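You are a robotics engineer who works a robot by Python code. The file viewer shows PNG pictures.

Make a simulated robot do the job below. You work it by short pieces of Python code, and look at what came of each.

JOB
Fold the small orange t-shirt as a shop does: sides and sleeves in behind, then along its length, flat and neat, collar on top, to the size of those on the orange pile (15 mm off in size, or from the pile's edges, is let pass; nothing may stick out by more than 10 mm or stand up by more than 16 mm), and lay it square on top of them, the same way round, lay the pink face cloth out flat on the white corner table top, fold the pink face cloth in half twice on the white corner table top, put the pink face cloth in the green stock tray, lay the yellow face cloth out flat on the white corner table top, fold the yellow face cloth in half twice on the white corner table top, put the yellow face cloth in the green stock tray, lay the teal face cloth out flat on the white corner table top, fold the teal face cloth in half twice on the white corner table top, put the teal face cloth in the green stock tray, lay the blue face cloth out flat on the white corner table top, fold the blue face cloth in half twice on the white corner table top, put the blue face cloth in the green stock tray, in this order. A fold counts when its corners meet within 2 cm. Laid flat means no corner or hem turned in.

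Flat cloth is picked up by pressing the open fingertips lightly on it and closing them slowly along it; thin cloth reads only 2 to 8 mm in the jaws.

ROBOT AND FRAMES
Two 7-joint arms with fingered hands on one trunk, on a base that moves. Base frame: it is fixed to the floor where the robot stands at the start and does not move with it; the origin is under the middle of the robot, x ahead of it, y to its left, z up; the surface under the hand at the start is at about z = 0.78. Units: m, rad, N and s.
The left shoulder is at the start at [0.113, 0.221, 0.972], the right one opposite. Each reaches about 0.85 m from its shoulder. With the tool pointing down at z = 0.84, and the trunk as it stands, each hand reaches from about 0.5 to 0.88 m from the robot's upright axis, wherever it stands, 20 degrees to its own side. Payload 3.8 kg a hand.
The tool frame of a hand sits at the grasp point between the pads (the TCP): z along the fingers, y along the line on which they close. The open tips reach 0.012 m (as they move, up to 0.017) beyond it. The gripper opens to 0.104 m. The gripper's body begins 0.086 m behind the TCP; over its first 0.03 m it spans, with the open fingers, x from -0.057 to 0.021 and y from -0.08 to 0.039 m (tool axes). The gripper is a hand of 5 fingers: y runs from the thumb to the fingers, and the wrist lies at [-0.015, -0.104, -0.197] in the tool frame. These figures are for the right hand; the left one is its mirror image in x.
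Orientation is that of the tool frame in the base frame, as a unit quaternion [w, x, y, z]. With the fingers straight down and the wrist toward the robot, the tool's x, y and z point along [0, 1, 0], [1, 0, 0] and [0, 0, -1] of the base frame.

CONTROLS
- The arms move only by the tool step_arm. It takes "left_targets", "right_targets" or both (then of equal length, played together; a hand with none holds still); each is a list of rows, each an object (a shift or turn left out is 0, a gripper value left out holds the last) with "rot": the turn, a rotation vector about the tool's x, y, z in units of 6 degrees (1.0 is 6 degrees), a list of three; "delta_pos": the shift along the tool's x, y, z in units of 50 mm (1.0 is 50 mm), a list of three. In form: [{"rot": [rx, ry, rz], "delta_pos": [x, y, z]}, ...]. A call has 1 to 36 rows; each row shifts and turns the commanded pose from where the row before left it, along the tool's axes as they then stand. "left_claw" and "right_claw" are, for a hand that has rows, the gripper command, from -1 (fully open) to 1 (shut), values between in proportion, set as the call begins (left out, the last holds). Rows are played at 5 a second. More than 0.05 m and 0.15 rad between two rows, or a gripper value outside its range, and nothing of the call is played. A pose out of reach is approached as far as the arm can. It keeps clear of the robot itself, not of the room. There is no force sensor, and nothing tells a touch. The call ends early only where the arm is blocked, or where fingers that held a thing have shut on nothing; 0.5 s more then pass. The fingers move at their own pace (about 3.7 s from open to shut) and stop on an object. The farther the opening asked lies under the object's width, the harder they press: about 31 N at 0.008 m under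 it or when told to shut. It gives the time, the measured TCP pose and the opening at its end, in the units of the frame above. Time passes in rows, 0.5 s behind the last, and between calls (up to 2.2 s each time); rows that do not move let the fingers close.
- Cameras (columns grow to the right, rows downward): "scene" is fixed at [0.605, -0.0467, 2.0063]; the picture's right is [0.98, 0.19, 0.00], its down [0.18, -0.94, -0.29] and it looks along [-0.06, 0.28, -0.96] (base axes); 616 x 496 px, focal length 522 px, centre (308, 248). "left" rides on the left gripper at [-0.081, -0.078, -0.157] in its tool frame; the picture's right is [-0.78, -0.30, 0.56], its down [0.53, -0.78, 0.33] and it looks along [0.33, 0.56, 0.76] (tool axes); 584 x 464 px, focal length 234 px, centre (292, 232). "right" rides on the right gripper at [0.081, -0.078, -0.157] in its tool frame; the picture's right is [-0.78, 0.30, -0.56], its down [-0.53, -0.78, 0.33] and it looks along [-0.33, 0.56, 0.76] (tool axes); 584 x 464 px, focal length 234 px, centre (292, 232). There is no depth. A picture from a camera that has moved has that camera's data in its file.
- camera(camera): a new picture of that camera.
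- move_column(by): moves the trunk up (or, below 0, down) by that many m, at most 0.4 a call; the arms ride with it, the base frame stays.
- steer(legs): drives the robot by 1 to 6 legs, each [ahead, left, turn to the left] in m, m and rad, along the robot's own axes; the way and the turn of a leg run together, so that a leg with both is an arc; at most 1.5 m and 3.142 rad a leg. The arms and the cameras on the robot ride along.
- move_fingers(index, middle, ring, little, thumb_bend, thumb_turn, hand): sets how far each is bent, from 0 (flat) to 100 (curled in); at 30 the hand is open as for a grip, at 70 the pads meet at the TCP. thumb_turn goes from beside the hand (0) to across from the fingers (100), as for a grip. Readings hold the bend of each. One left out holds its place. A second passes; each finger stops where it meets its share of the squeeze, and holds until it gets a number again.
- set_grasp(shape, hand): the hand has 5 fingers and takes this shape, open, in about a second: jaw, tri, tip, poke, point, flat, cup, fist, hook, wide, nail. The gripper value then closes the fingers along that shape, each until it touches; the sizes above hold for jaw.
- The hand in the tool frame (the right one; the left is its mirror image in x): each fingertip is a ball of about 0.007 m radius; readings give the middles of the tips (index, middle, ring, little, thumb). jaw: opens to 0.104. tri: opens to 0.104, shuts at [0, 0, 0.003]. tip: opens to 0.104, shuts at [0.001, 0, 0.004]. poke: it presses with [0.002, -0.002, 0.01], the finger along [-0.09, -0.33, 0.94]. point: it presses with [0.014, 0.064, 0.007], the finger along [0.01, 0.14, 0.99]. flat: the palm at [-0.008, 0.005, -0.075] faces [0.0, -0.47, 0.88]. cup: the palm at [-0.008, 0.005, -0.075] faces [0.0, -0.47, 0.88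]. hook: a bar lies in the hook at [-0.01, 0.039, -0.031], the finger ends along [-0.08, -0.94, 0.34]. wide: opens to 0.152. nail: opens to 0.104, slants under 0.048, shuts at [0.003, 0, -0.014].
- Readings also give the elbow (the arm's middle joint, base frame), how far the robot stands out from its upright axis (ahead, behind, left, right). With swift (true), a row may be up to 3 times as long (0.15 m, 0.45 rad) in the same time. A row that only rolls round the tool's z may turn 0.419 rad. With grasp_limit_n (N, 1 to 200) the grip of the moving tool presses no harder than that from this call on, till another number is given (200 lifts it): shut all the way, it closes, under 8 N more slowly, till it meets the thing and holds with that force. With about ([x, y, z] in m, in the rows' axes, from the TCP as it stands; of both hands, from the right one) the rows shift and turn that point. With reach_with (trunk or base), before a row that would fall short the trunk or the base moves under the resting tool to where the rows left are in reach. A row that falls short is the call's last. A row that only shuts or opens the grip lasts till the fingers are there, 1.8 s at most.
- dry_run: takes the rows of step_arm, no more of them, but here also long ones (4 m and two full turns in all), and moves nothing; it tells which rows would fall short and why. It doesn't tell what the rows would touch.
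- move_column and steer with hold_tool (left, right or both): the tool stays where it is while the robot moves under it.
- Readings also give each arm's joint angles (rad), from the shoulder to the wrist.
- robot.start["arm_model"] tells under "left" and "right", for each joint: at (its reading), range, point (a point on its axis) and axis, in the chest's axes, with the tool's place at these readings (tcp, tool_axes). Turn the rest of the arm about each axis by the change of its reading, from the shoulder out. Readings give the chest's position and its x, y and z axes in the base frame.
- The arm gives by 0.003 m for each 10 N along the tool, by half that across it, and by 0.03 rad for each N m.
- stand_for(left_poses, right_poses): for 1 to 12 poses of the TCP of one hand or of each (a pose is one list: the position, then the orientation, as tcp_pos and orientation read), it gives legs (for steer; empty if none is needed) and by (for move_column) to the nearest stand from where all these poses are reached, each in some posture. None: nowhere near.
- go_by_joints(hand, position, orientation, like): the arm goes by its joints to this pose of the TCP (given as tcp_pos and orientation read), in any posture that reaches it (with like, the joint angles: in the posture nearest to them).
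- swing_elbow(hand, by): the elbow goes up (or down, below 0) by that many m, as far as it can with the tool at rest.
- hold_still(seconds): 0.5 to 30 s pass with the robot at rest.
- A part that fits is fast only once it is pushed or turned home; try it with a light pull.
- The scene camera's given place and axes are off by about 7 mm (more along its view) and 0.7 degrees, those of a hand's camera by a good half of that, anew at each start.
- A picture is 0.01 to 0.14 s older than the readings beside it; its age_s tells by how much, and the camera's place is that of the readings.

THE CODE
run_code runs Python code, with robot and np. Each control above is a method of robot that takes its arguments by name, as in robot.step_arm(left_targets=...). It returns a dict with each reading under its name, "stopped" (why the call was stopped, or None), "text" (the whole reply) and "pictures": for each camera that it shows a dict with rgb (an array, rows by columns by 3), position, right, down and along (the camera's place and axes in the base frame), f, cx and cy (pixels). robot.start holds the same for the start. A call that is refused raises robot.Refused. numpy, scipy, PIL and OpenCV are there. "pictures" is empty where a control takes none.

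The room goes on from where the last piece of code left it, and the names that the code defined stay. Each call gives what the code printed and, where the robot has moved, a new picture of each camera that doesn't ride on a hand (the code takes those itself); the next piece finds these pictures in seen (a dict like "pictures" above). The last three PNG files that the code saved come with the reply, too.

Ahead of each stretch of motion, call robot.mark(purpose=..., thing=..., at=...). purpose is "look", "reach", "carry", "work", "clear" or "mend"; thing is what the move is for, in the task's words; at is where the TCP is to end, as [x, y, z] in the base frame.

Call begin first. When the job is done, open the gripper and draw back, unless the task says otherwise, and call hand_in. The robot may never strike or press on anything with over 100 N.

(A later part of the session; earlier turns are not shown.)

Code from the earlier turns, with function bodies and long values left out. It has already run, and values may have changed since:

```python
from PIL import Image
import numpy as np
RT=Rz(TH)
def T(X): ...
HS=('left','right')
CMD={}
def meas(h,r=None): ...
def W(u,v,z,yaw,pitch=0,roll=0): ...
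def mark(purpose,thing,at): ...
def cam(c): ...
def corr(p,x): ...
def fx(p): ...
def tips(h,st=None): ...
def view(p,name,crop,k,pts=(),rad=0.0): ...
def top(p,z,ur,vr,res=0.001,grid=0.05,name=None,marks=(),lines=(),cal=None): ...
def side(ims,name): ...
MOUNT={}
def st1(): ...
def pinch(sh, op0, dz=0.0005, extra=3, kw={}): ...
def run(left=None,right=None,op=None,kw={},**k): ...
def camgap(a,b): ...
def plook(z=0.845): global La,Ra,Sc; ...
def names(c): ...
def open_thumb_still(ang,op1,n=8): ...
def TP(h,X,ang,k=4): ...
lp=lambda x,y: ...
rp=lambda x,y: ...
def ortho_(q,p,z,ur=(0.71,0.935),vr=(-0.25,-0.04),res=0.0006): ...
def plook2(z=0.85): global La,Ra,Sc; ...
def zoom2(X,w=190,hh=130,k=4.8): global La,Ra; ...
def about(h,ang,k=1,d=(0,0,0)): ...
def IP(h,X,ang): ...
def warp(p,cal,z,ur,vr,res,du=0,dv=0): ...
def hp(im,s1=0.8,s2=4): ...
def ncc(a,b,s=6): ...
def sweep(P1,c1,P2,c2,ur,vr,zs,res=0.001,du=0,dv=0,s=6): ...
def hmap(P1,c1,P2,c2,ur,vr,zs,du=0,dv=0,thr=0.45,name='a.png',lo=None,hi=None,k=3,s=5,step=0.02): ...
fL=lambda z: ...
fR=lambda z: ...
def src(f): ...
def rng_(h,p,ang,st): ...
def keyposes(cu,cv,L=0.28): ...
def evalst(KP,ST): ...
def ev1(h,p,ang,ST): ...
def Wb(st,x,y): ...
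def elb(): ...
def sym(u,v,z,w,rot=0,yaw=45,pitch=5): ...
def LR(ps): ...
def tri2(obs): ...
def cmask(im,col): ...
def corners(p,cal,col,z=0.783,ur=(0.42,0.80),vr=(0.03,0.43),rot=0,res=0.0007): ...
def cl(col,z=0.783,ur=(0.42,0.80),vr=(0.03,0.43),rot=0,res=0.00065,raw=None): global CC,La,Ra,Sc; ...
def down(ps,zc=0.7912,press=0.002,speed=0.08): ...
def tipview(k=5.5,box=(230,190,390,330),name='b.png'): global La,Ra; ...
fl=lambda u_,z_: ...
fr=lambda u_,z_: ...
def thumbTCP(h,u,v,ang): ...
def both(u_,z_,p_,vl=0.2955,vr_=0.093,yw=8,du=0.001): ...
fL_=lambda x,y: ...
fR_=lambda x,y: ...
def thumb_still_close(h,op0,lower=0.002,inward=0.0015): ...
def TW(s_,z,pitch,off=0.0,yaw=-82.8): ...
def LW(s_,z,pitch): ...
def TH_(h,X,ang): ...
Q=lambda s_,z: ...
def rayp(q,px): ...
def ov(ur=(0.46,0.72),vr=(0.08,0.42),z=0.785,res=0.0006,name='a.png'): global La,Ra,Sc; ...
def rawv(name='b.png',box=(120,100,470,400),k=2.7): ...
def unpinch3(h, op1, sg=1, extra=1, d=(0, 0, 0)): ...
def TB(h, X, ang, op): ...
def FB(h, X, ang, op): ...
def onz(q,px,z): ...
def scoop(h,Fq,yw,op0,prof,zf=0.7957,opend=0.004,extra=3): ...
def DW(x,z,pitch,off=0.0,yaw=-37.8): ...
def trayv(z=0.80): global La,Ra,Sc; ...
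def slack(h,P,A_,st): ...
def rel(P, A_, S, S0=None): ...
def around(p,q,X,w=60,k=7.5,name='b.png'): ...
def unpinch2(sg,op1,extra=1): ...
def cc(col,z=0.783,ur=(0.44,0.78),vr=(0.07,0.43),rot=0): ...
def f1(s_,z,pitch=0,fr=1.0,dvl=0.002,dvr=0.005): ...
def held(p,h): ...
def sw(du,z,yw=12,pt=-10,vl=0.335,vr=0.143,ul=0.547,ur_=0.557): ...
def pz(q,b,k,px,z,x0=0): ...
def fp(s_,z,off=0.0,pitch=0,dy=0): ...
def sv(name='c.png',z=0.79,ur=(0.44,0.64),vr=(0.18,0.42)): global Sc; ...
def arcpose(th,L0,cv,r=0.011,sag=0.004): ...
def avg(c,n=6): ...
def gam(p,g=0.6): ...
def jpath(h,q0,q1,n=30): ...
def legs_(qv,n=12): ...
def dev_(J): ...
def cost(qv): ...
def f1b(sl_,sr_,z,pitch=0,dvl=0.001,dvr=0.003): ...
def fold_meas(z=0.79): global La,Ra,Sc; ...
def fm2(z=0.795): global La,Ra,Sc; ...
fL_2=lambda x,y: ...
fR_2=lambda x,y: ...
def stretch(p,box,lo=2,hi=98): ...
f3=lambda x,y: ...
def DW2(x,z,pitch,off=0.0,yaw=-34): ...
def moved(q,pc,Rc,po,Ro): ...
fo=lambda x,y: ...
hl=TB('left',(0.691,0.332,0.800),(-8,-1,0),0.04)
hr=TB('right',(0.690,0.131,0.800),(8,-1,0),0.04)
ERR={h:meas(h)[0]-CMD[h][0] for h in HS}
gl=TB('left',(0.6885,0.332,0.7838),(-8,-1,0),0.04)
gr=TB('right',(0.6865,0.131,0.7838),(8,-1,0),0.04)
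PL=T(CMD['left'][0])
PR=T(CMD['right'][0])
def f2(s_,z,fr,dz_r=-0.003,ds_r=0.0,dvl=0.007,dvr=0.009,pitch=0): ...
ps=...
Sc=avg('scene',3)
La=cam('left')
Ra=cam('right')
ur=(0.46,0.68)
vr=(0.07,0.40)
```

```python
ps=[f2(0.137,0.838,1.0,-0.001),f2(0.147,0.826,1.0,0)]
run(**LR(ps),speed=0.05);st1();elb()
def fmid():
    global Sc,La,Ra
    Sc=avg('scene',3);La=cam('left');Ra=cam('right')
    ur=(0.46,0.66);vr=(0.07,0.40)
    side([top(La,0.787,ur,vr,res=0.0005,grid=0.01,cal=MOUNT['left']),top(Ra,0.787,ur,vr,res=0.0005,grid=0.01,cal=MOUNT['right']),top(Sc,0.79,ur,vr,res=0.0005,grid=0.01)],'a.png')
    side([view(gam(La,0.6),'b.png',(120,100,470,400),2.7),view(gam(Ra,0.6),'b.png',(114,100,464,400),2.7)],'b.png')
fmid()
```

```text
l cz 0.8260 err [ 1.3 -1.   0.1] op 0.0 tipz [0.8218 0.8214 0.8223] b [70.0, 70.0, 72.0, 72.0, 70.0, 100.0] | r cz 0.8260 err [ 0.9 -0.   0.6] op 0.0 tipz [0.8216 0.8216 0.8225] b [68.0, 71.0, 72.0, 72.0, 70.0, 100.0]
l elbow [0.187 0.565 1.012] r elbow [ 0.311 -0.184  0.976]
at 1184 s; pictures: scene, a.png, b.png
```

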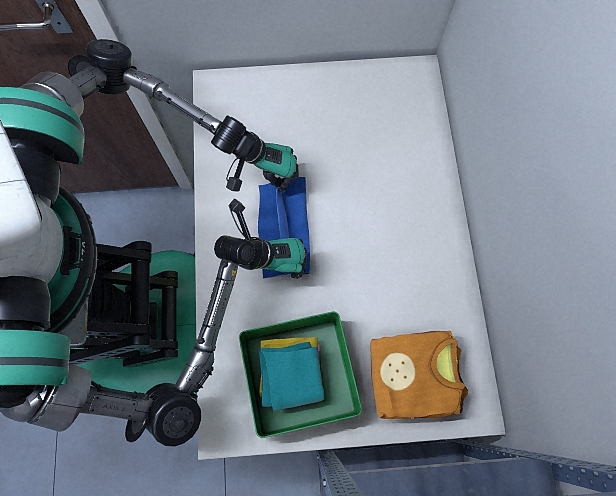

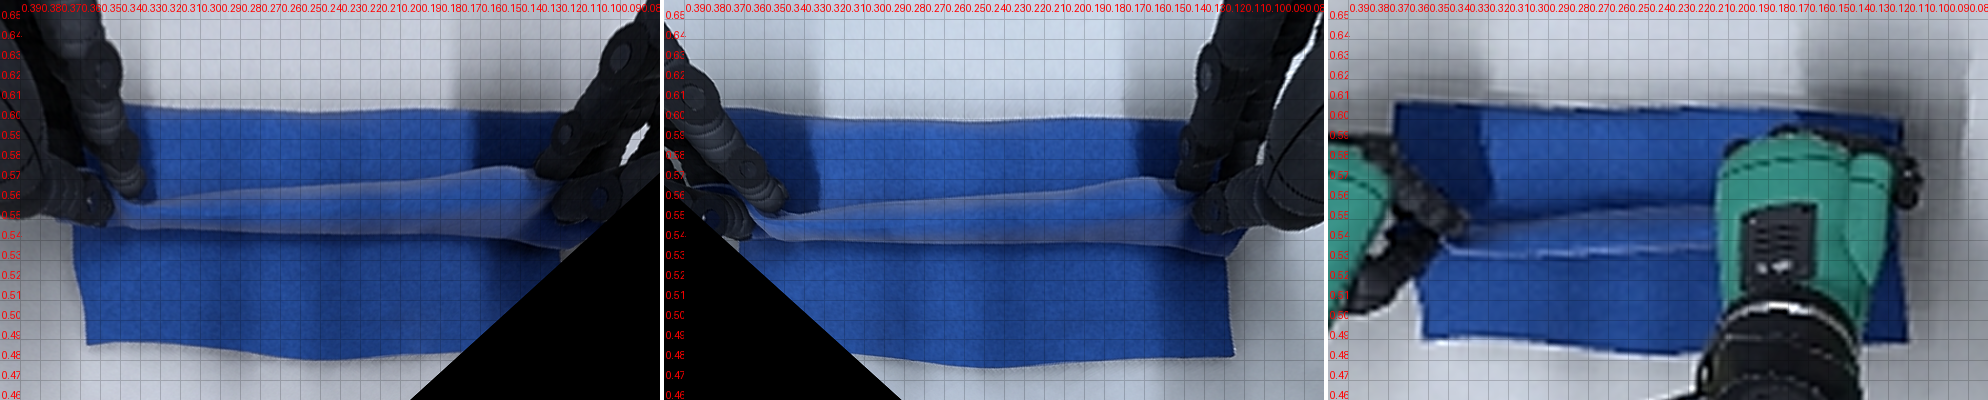

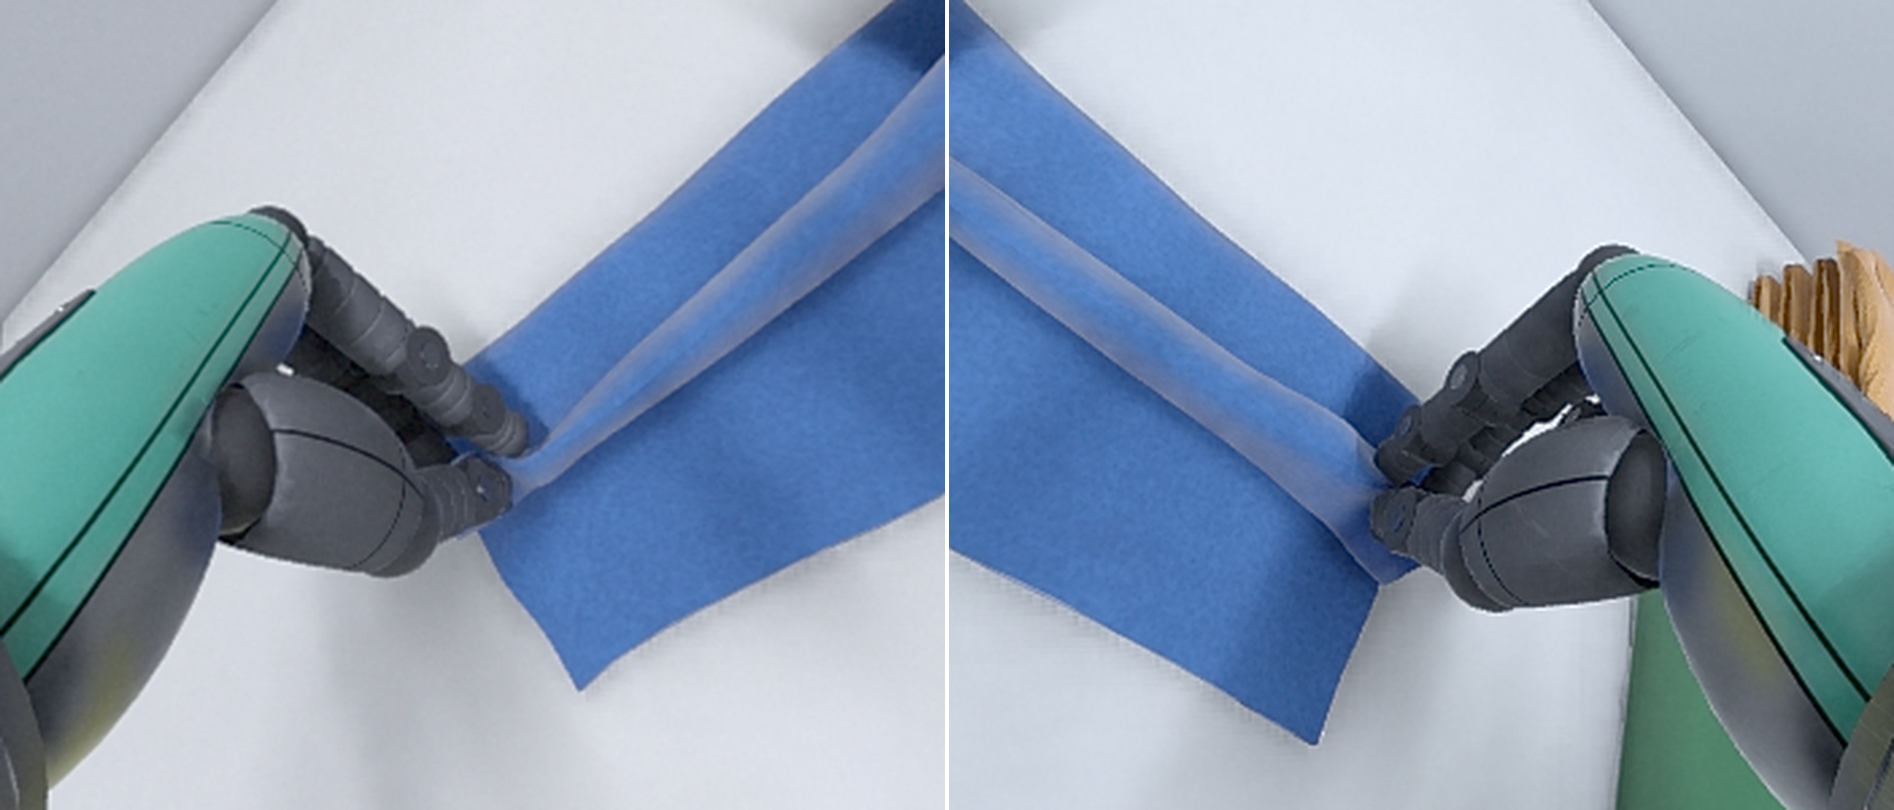

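```python
Sc=avg('scene',8)
side([top(gam(Sc,0.6),0.787,(0.47,0.63),(0.30,0.39),res=0.0002,grid=0.01),top(gam(Sc,0.6),0.787,(0.47,0.63),(0.08,0.20),res=0.0002,grid=0.01),top(gam(Ra,0.7),0.787,(0.47,0.63),(0.08,0.20),res=0.0002,grid=0.01,cal=MOUNT['right'])],'a.png')
print(T(corr(Ra,MOUNT['right'])['position']),T(corr(La,MOUNT['left'])['position']),T(fx(Sc)['position']))
```

```text
[0.4630485  0.21056236 0.98469729] [0.45900092 0.27039682 0.98163702] [ 0.56979412 -0.20599621  1.9996267 ]
at 1184 s; pictures: a.png
```

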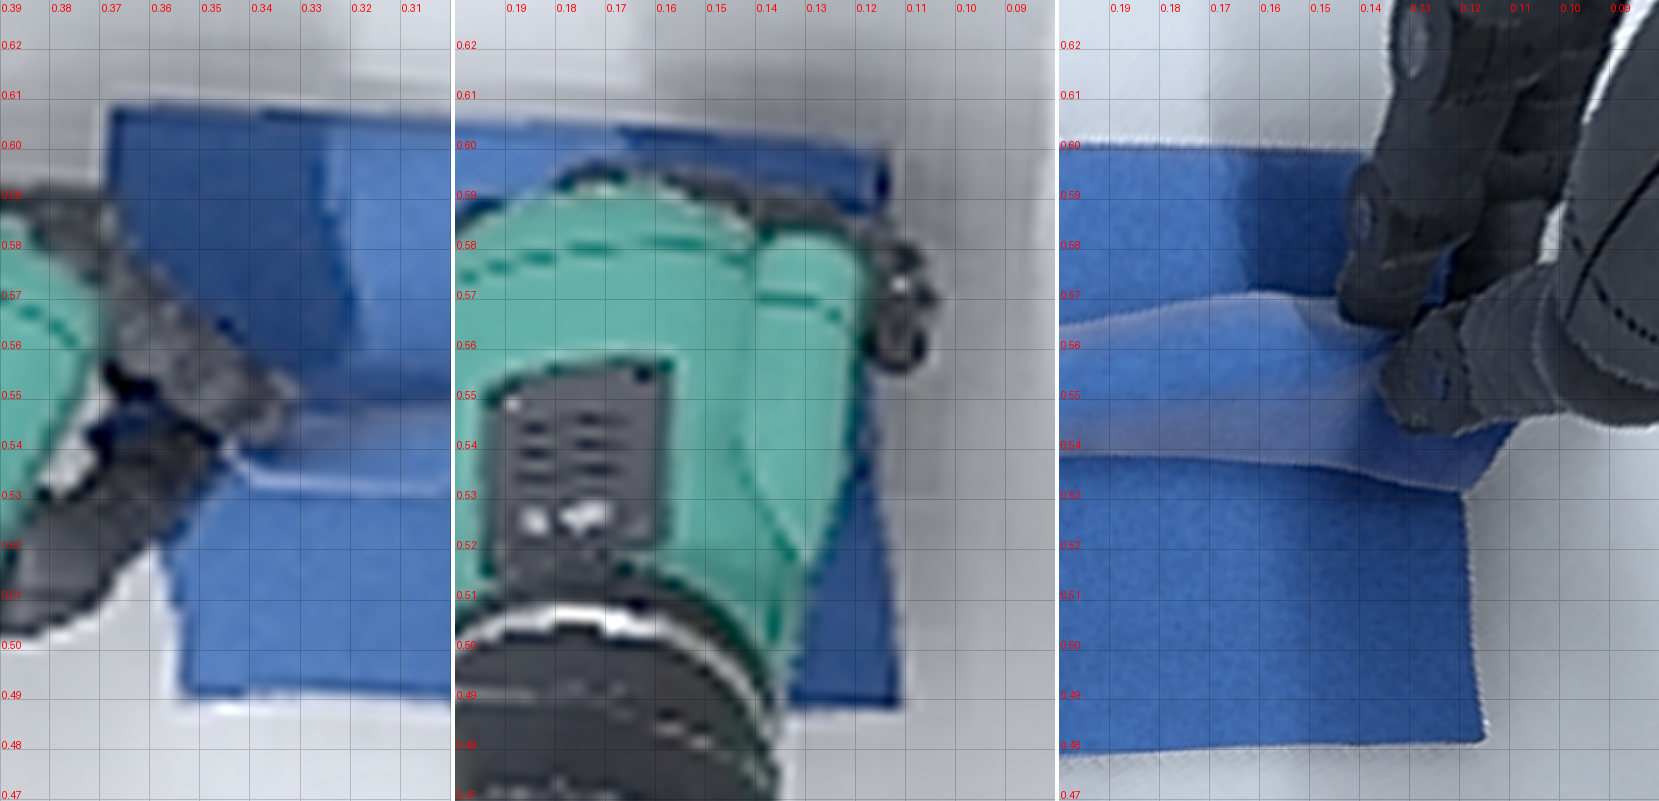

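```python
def f3(sl,zl,sr,zr,dvl=0.007,dvr=0.010):
    return W(PL[0]-sl,PL[1]+dvl,zl,-8,0,0),W(PR[0]-sr,PR[1]+dvr,zr,8,0,0)
ps=[f3(0.137,0.839,0.134,0.838),f3(0.117,0.854,0.111,0.852),f3(0.105,0.858,0.096,0.856)]
mark('mend','blue face cloth',ps[-1][0])
run(**LR(ps),speed=0.06);st1()
fmid()
side([top(gam(Sc,0.6),0.787,(0.47,0.65),(0.30,0.39),res=0.00025,grid=0.01),top(gam(Sc,0.6),0.787,(0.47,0.65),(0.08,0.30),res=0.00025,grid=0.01)],'c.png')
```

```text
l cz 0.8580 err [ 1.2 -1.  -0.5] op 0.0 tipz [0.8532 0.8528 0.8537] b [70.0, 70.0, 72.0, 72.0, 70.0, 100.0] | r cz 0.8560 err [ 1.3 -0.1  0.2] op 0.0 tipz [0.8512 0.8512 0.8521] b [68.0, 71.0, 72.0, 72.0, 70.0, 100.0]
at 1186 s; pictures: scene, a.png, b.png, c.png
```

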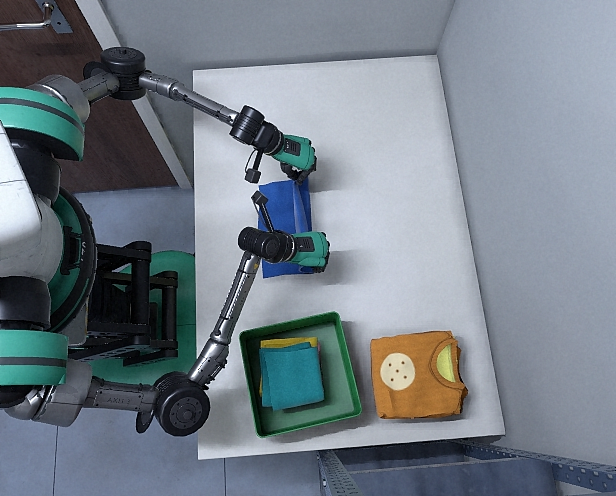

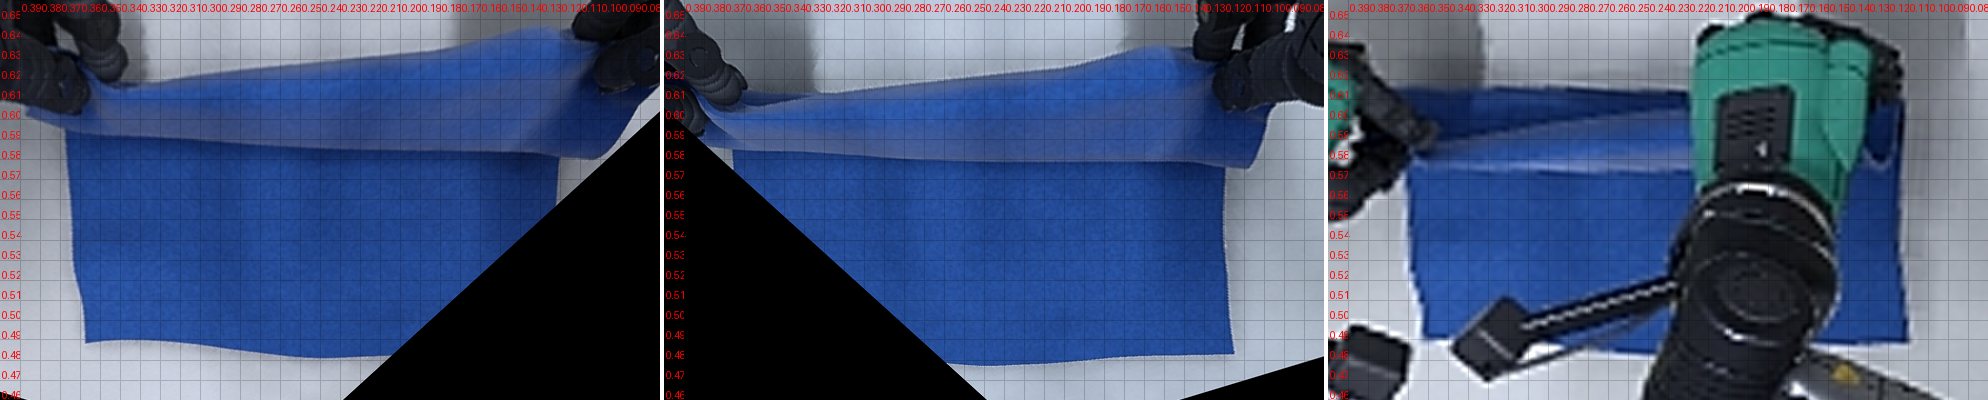

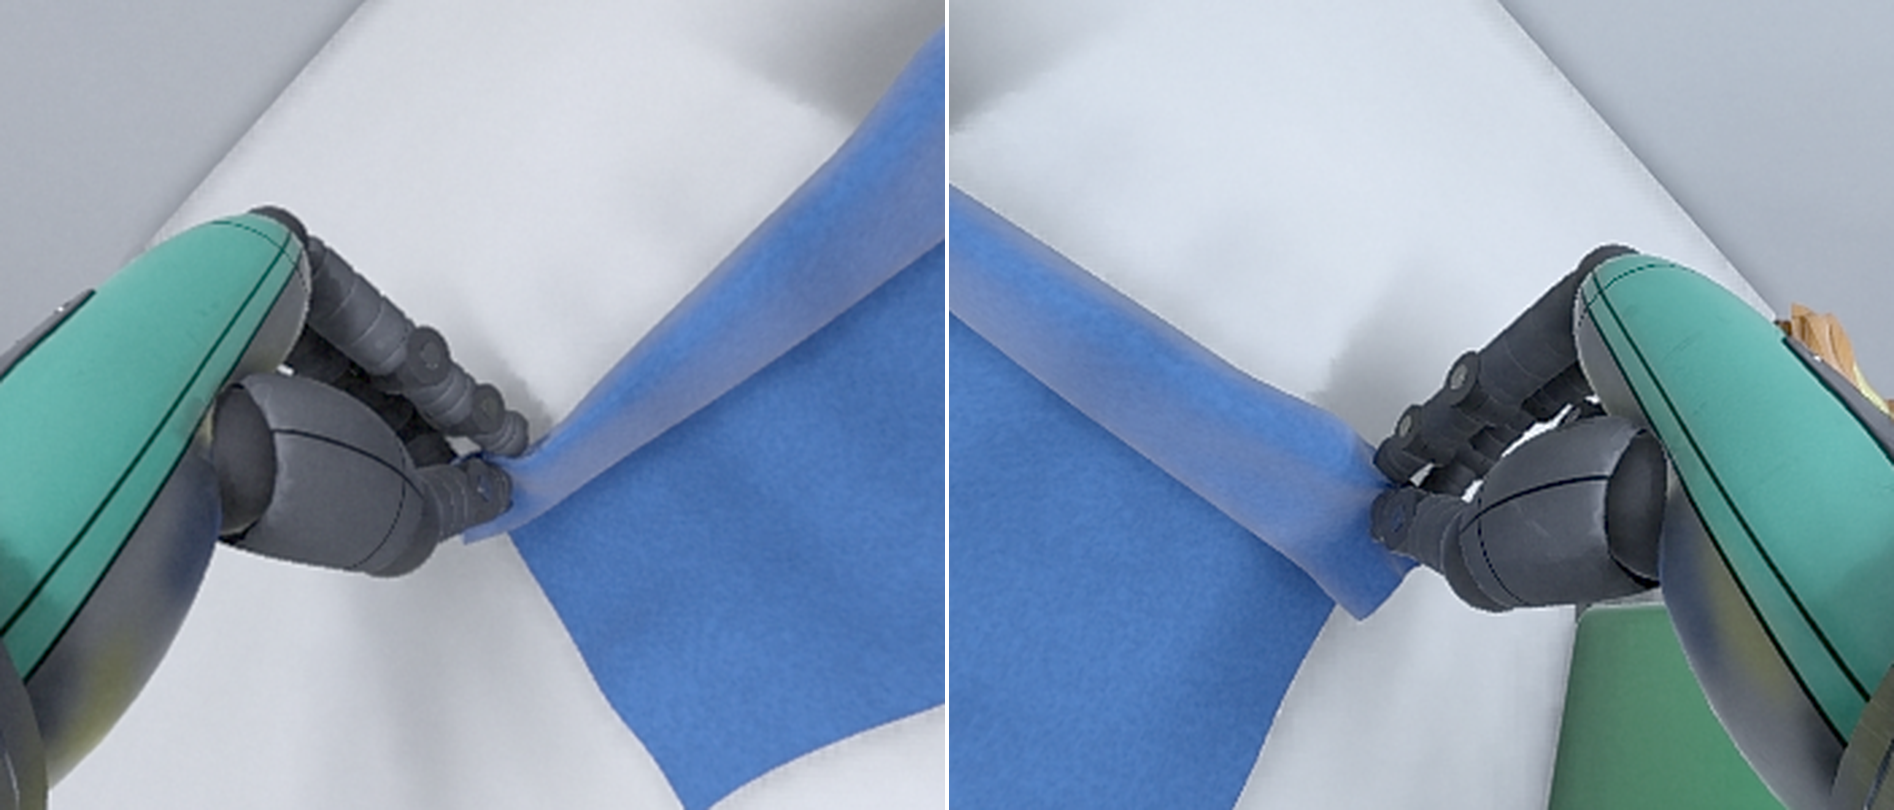

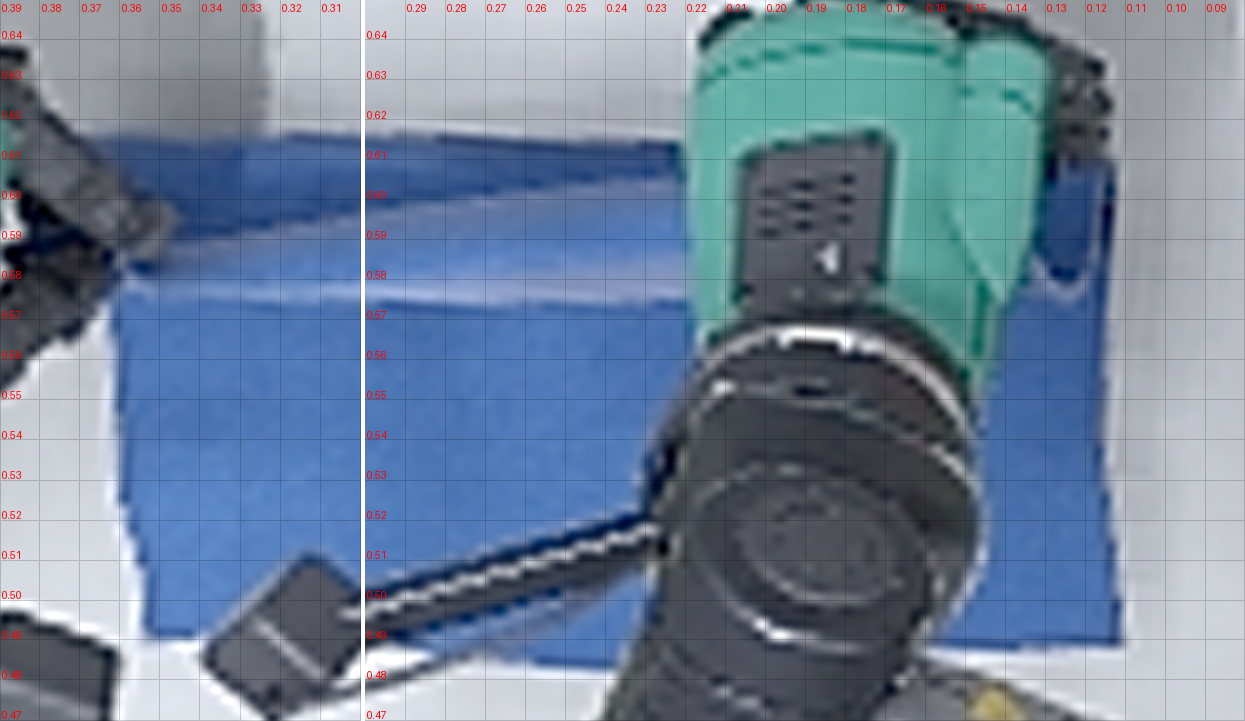

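```python
ps=[f3(0.117,0.852,0.105,0.848),f3(0.136,0.838,0.122,0.834),f3(0.146,0.826,0.132,0.823)]
mark('work','blue face cloth',ps[-1][0])
run(**LR(ps),speed=0.05);st1()
fmid()
side([top(gam(Sc,0.6),0.787,(0.47,0.65),(0.30,0.39),res=0.00025,grid=0.01),top(gam(Sc,0.6),0.787,(0.47,0.65),(0.08,0.30),res=0.00025,grid=0.01)],'c.png')
```

```text
l cz 0.8260 err [ 1.6 -0.7  0.3] op 0.0 tipz [0.822  0.8216 0.8225] b [70.0, 70.0, 72.0, 72.0, 70.0, 100.0] | r cz 0.8230 err [0.6 0.4 0.4] op 0.0 tipz [0.8184 0.8184 0.8193] b [68.0, 71.0, 72.0, 72.0, 70.0, 100.0]
at 1187 s; pictures: scene, a.png, b.png, c.png
```

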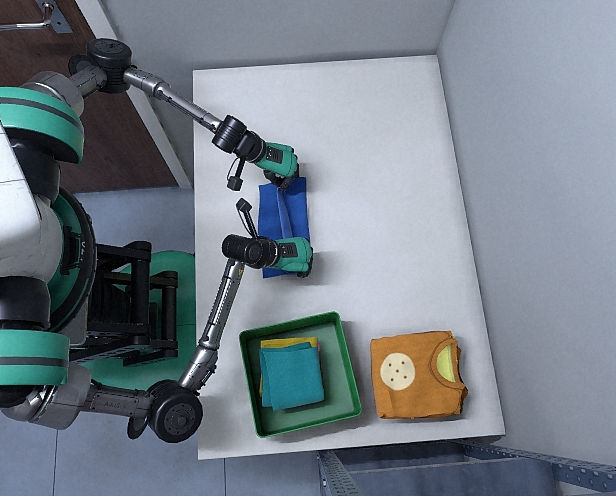

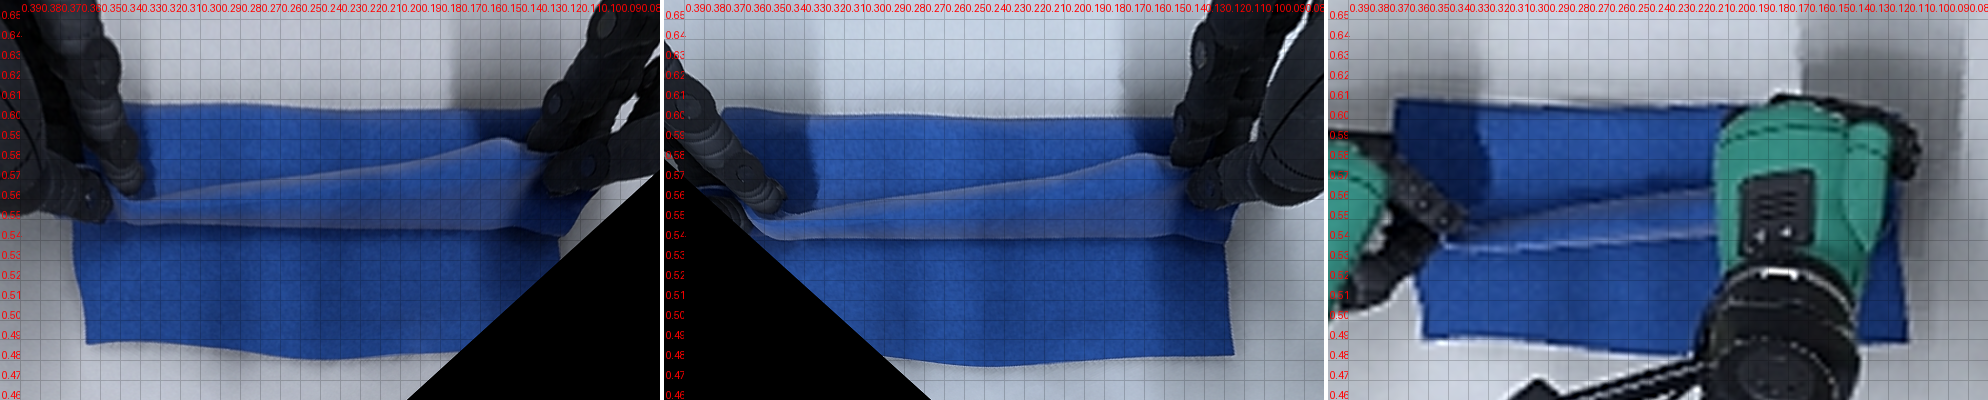

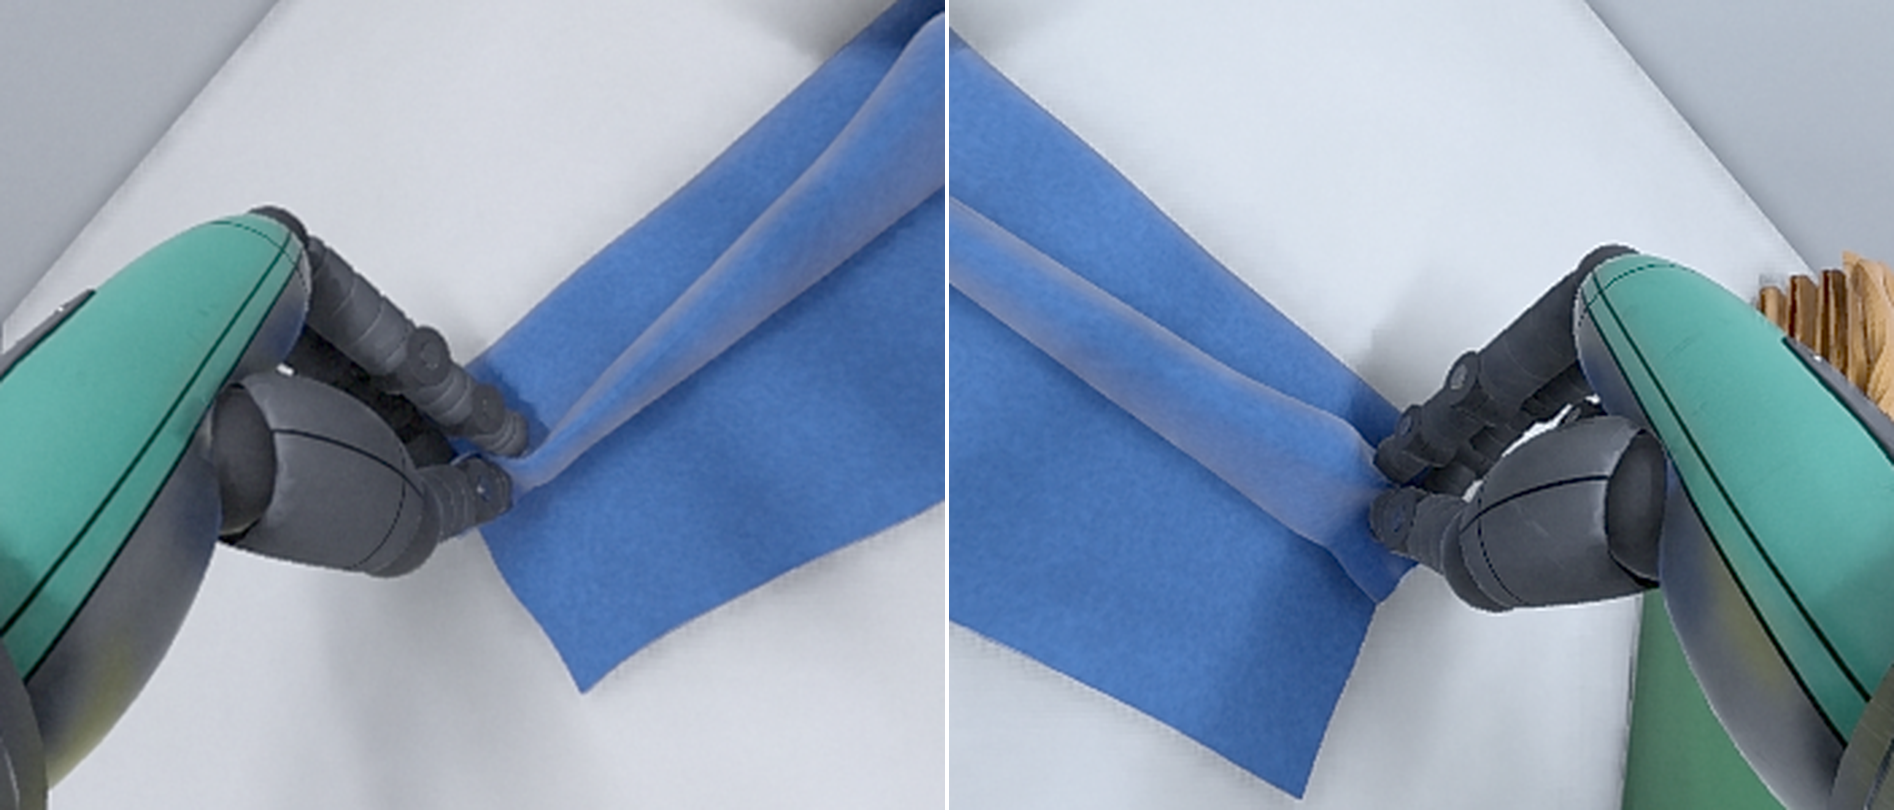

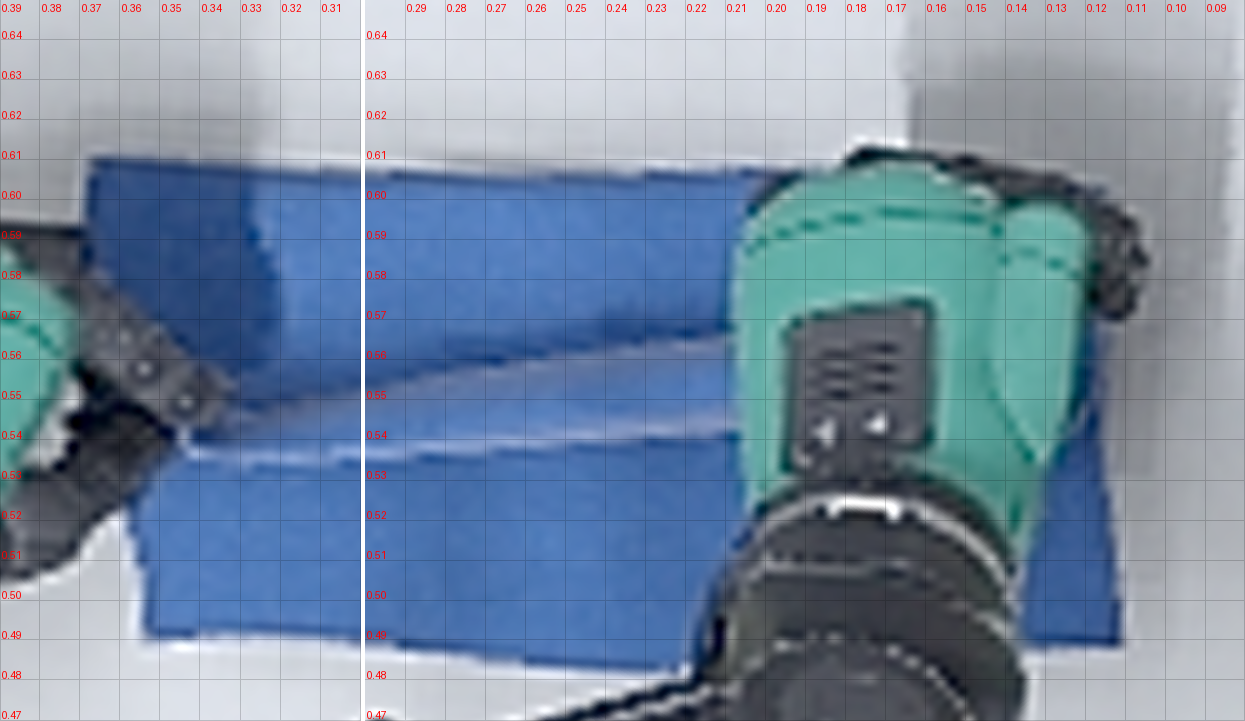

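```python
ps=[f3(0.137,0.838,0.120,0.838),f3(0.124,0.849,0.100,0.853),f3(0.118,0.852,0.086,0.856,dvr=0.011),f3(0.124,0.847,0.086,0.840,dvr=0.012),f3(0.134,0.839,0.097,0.826,dvr=0.012),f3(0.146,0.826,0.116,0.819,dvr=0.011)]
print([round(float(np.linalg.norm(p[0][0]-p[1][0])),4) for p in ps],np.linalg.norm(PL-PR))
mark('mend','blue face cloth',ps[-1][1])
run(**LR(ps),speed=0.05);st1()
fmid()
side([top(gam(Sc,0.6),0.787,(0.47,0.65),(0.30,0.39),res=0.00025,grid=0.01),top(gam(Sc,0.6),0.787,(0.47,0.65),(0.08,0.30),res=0.00025,grid=0.01)],'c.png')
```

```text
[0.1962, 0.1969, 0.197, 0.1972, 0.1973, 0.1968] 0.1986223822999041
l cz 0.8260 err [ 1.3 -0.8  1.1] op 0.0 tipz [0.8228 0.8224 0.8233] b [70.0, 70.0, 72.0, 72.0, 70.0, 100.0] | r cz 0.8190 err [0.8 0.3 0.4] op 0.0 tipz [0.8144 0.8143 0.8153] b [68.0, 71.0, 72.0, 72.0, 70.0, 100.0]
at 1190 s; pictures: scene, a.png, b.png, c.png
```

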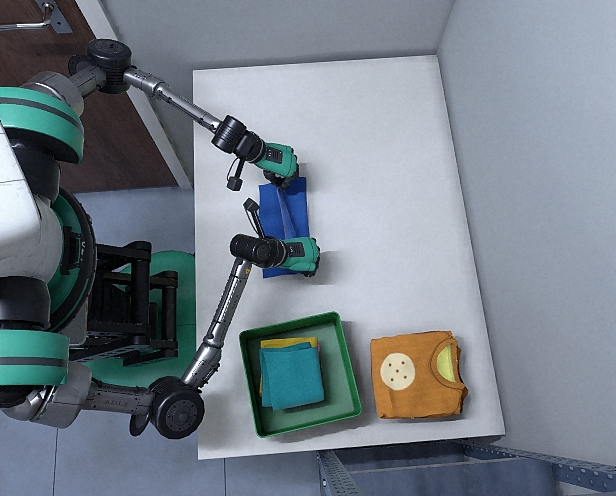

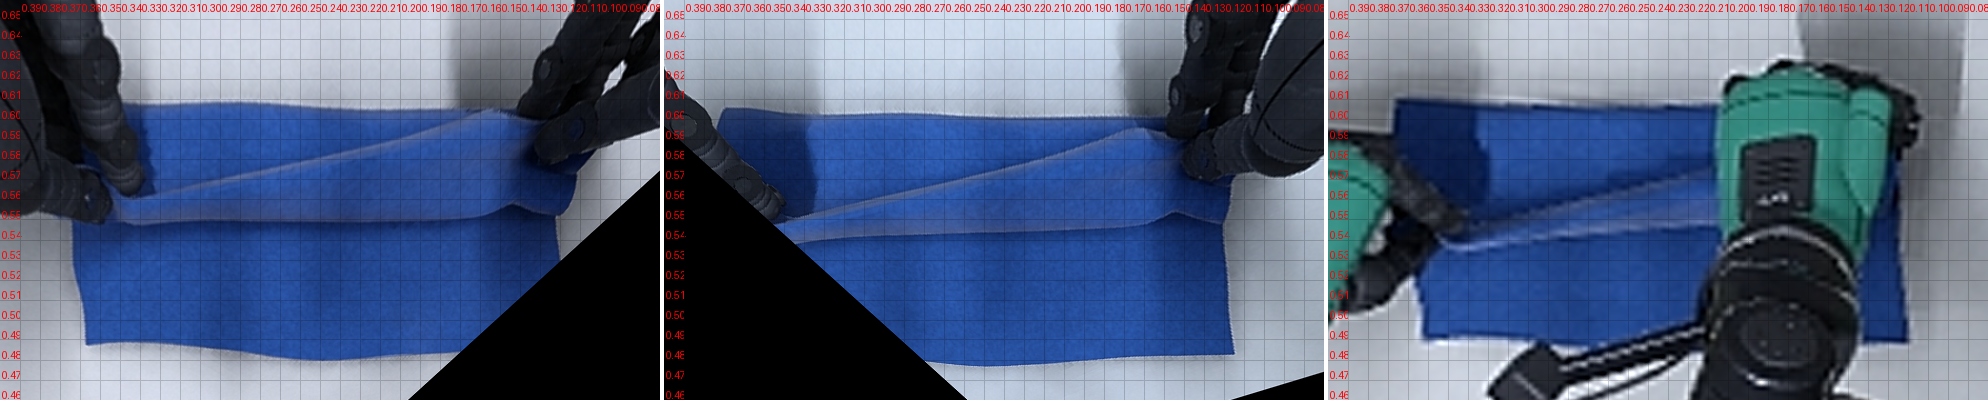

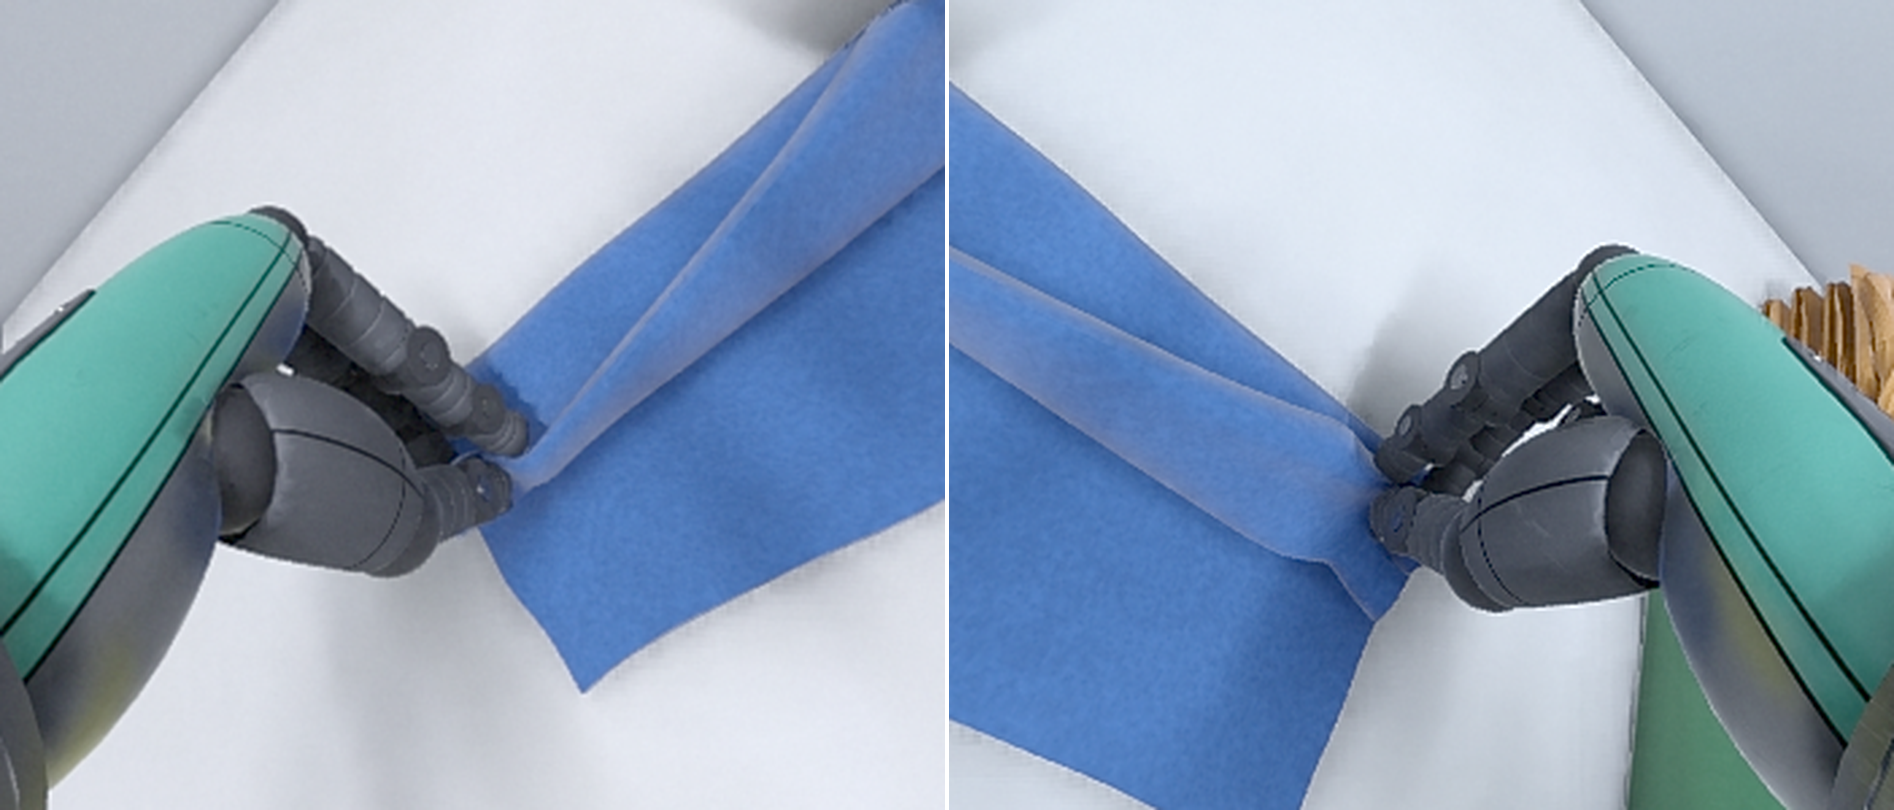

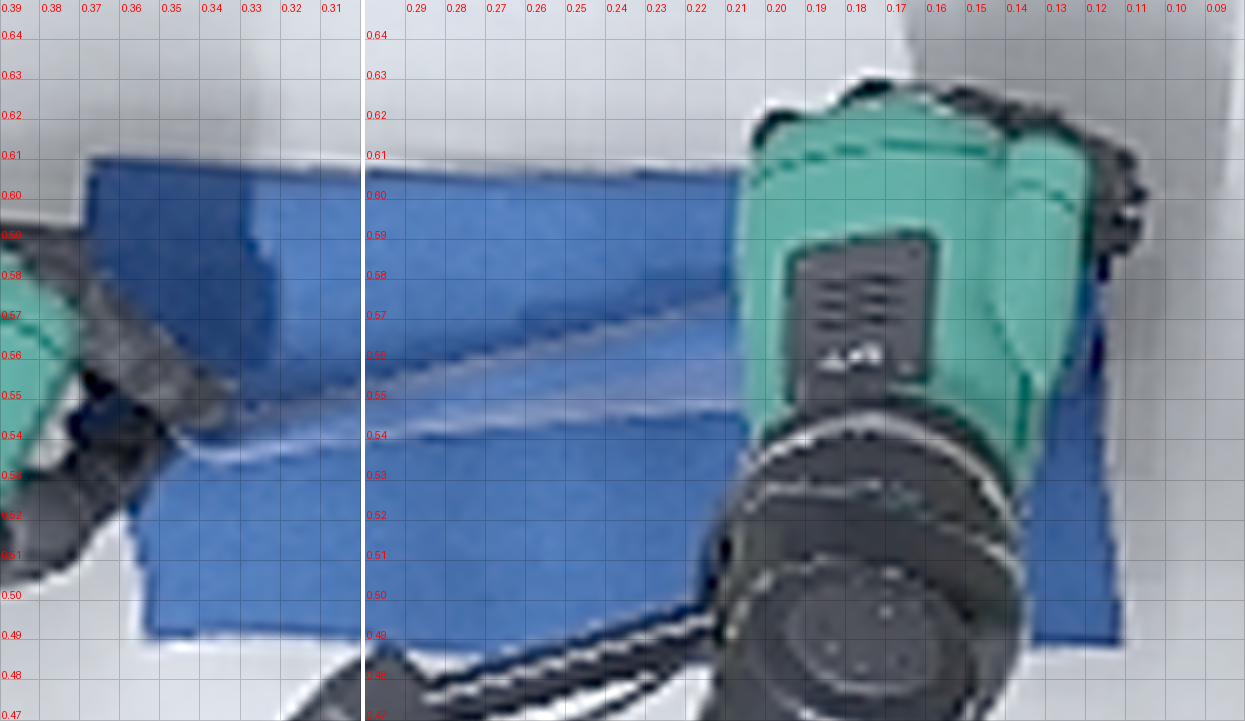

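```python
ps=[f3(0.150,0.821,0.134,0.817,dvr=0.010),f3(0.156,0.813,0.150,0.812,dvr=0.009)]
mark('work','blue face cloth',ps[-1][1])
run(**LR(ps),speed=0.05);st1()
mark('clear','blue face cloth',W(0.49,0.34,0.86,-8,0,0))
unpinch2({'left':1,'right':1},0.0406);st1()
pl=T(CMD['left'][0]);pr=T(CMD['right'][0]);print(pl,pr)
La=cam('left');Ra=cam('right')
side([view(gam(La,0.6),'b.png',(120,100,470,400),2.7),view(gam(Ra,0.6),'b.png',(114,100,464,400),2.7)],'b.png')
```

```text
l cz 0.8130 err [ 1.7 -0.6  0.3] op 0.0 tipz [0.809  0.8086 0.8095] b [70.0, 70.0, 72.0, 72.0, 70.0, 100.0] | r cz 0.8120 err [ 1.  -0.7  0.4] op 0.0 tipz [0.8074 0.8072 0.8083] b [68.0, 71.0, 72.0, 72.0, 70.0, 100.0]
l cz 0.8130 err [ 0.9 -0.2  0.3] op 0.0424 tipz [0.8098 0.8091 0.8102] b [54.0, 54.0, 55.0, 55.0, 53.0, 100.0] | r cz 0.8120 err [0.7 0.3 0.7] op 0.0409 tipz [0.8085 0.8086 0.8099] b [54.0, 54.0, 54.0, 55.0, 53.0, 100.0]
[0.52207894 0.34055833 0.813     ] [0.52660748 0.1387095  0.812     ]
at 1194 s; pictures: scene, b.png
```

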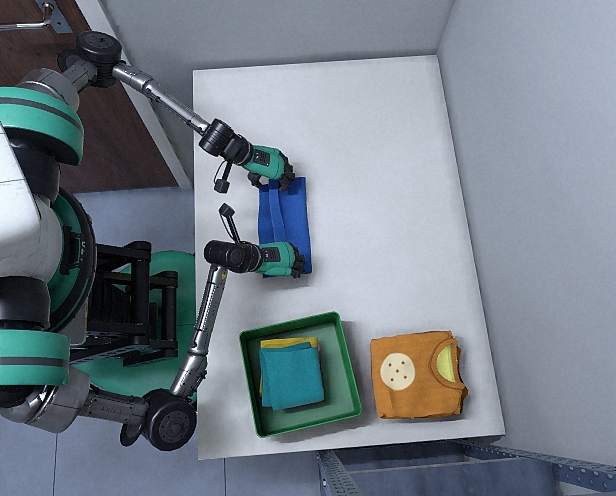

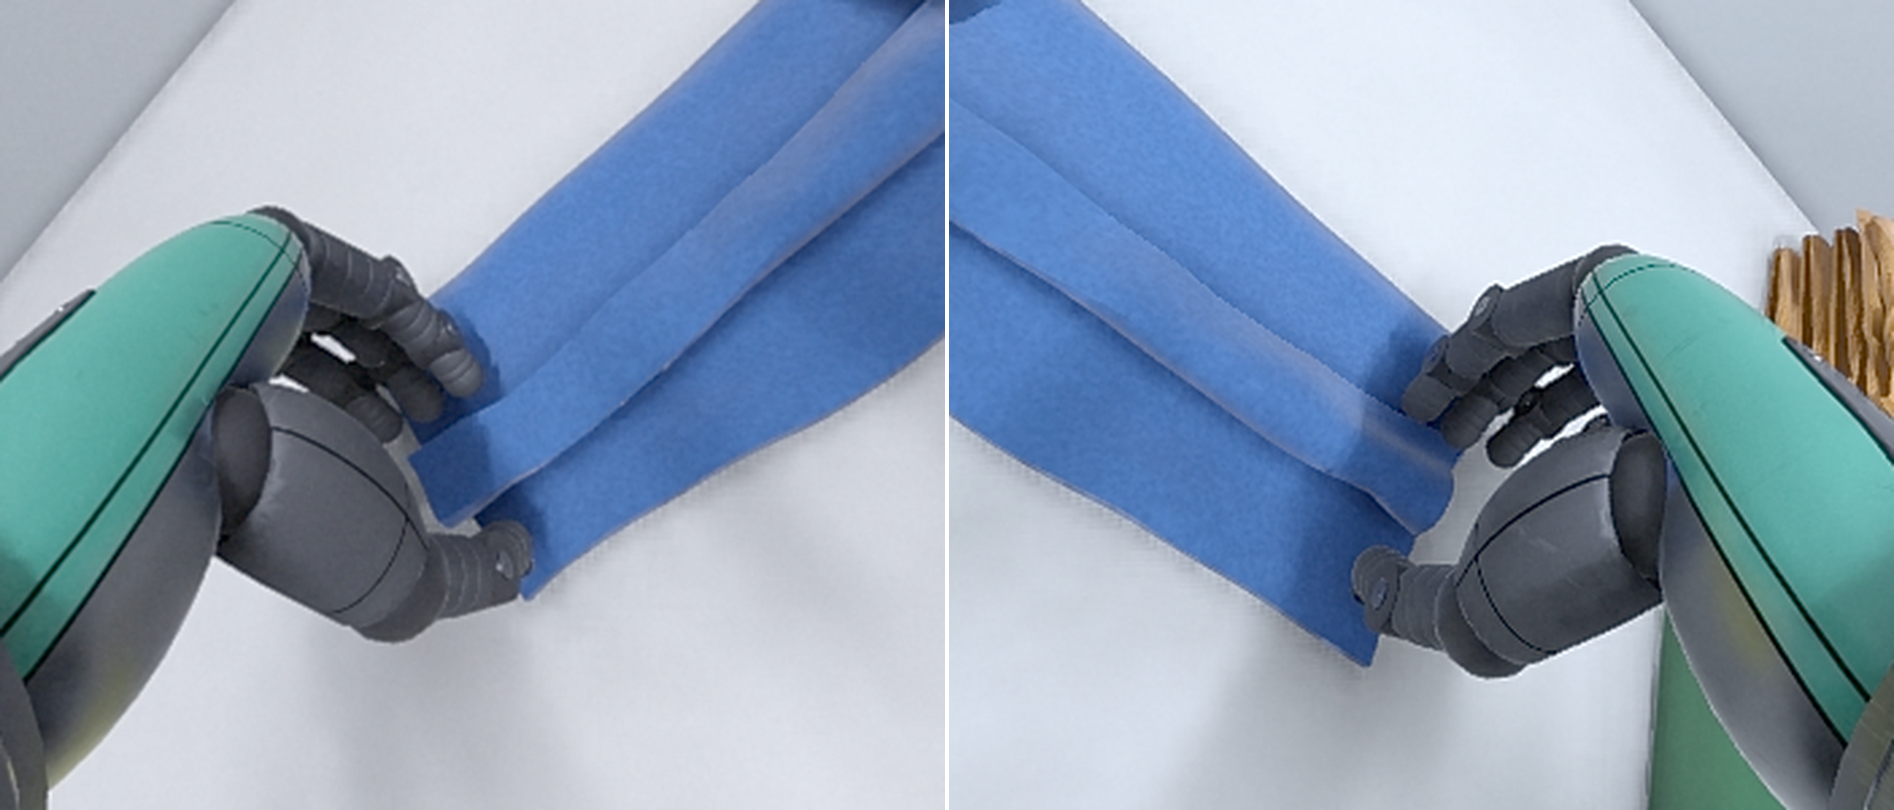

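```python
Sc=avg('scene',4);La=avg('left',2);Ra=avg('right',2)
ur=(0.46,0.64);vr=(0.07,0.40)
ims_=[]
for z in (0.79,0.81):
    ims_.append(np.hstack([np.asarray(top(gam(La,0.7),z,ur,vr,res=0.0005,grid=0.01,cal=MOUNT['left'])),np.asarray(top(gam(Ra,0.7),z,ur,vr,res=0.0005,grid=0.01,cal=MOUNT['right'])),np.asarray(top(gam(Sc,0.7),z,ur,vr,res=0.0005,grid=0.01))]))
Image.fromarray(np.vstack(ims_)).save('a.png')
for h in HS: print(h,(tips(h)@RT).round(4).tolist())
```

```text
left [[0.5496, 0.3303, 0.8098], [0.552, 0.3472, 0.8091], [0.5538, 0.3637, 0.812], [0.5575, 0.3793, 0.8263], [0.4946, 0.3439, 0.8102]]
right [[0.5542, 0.1494, 0.8085], [0.555, 0.1323, 0.8086], [0.5591, 0.1151, 0.8123], [0.5632, 0.1006, 0.8253], [0.4993, 0.1355, 0.8099]]
at 1194 s; pictures: a.png
```

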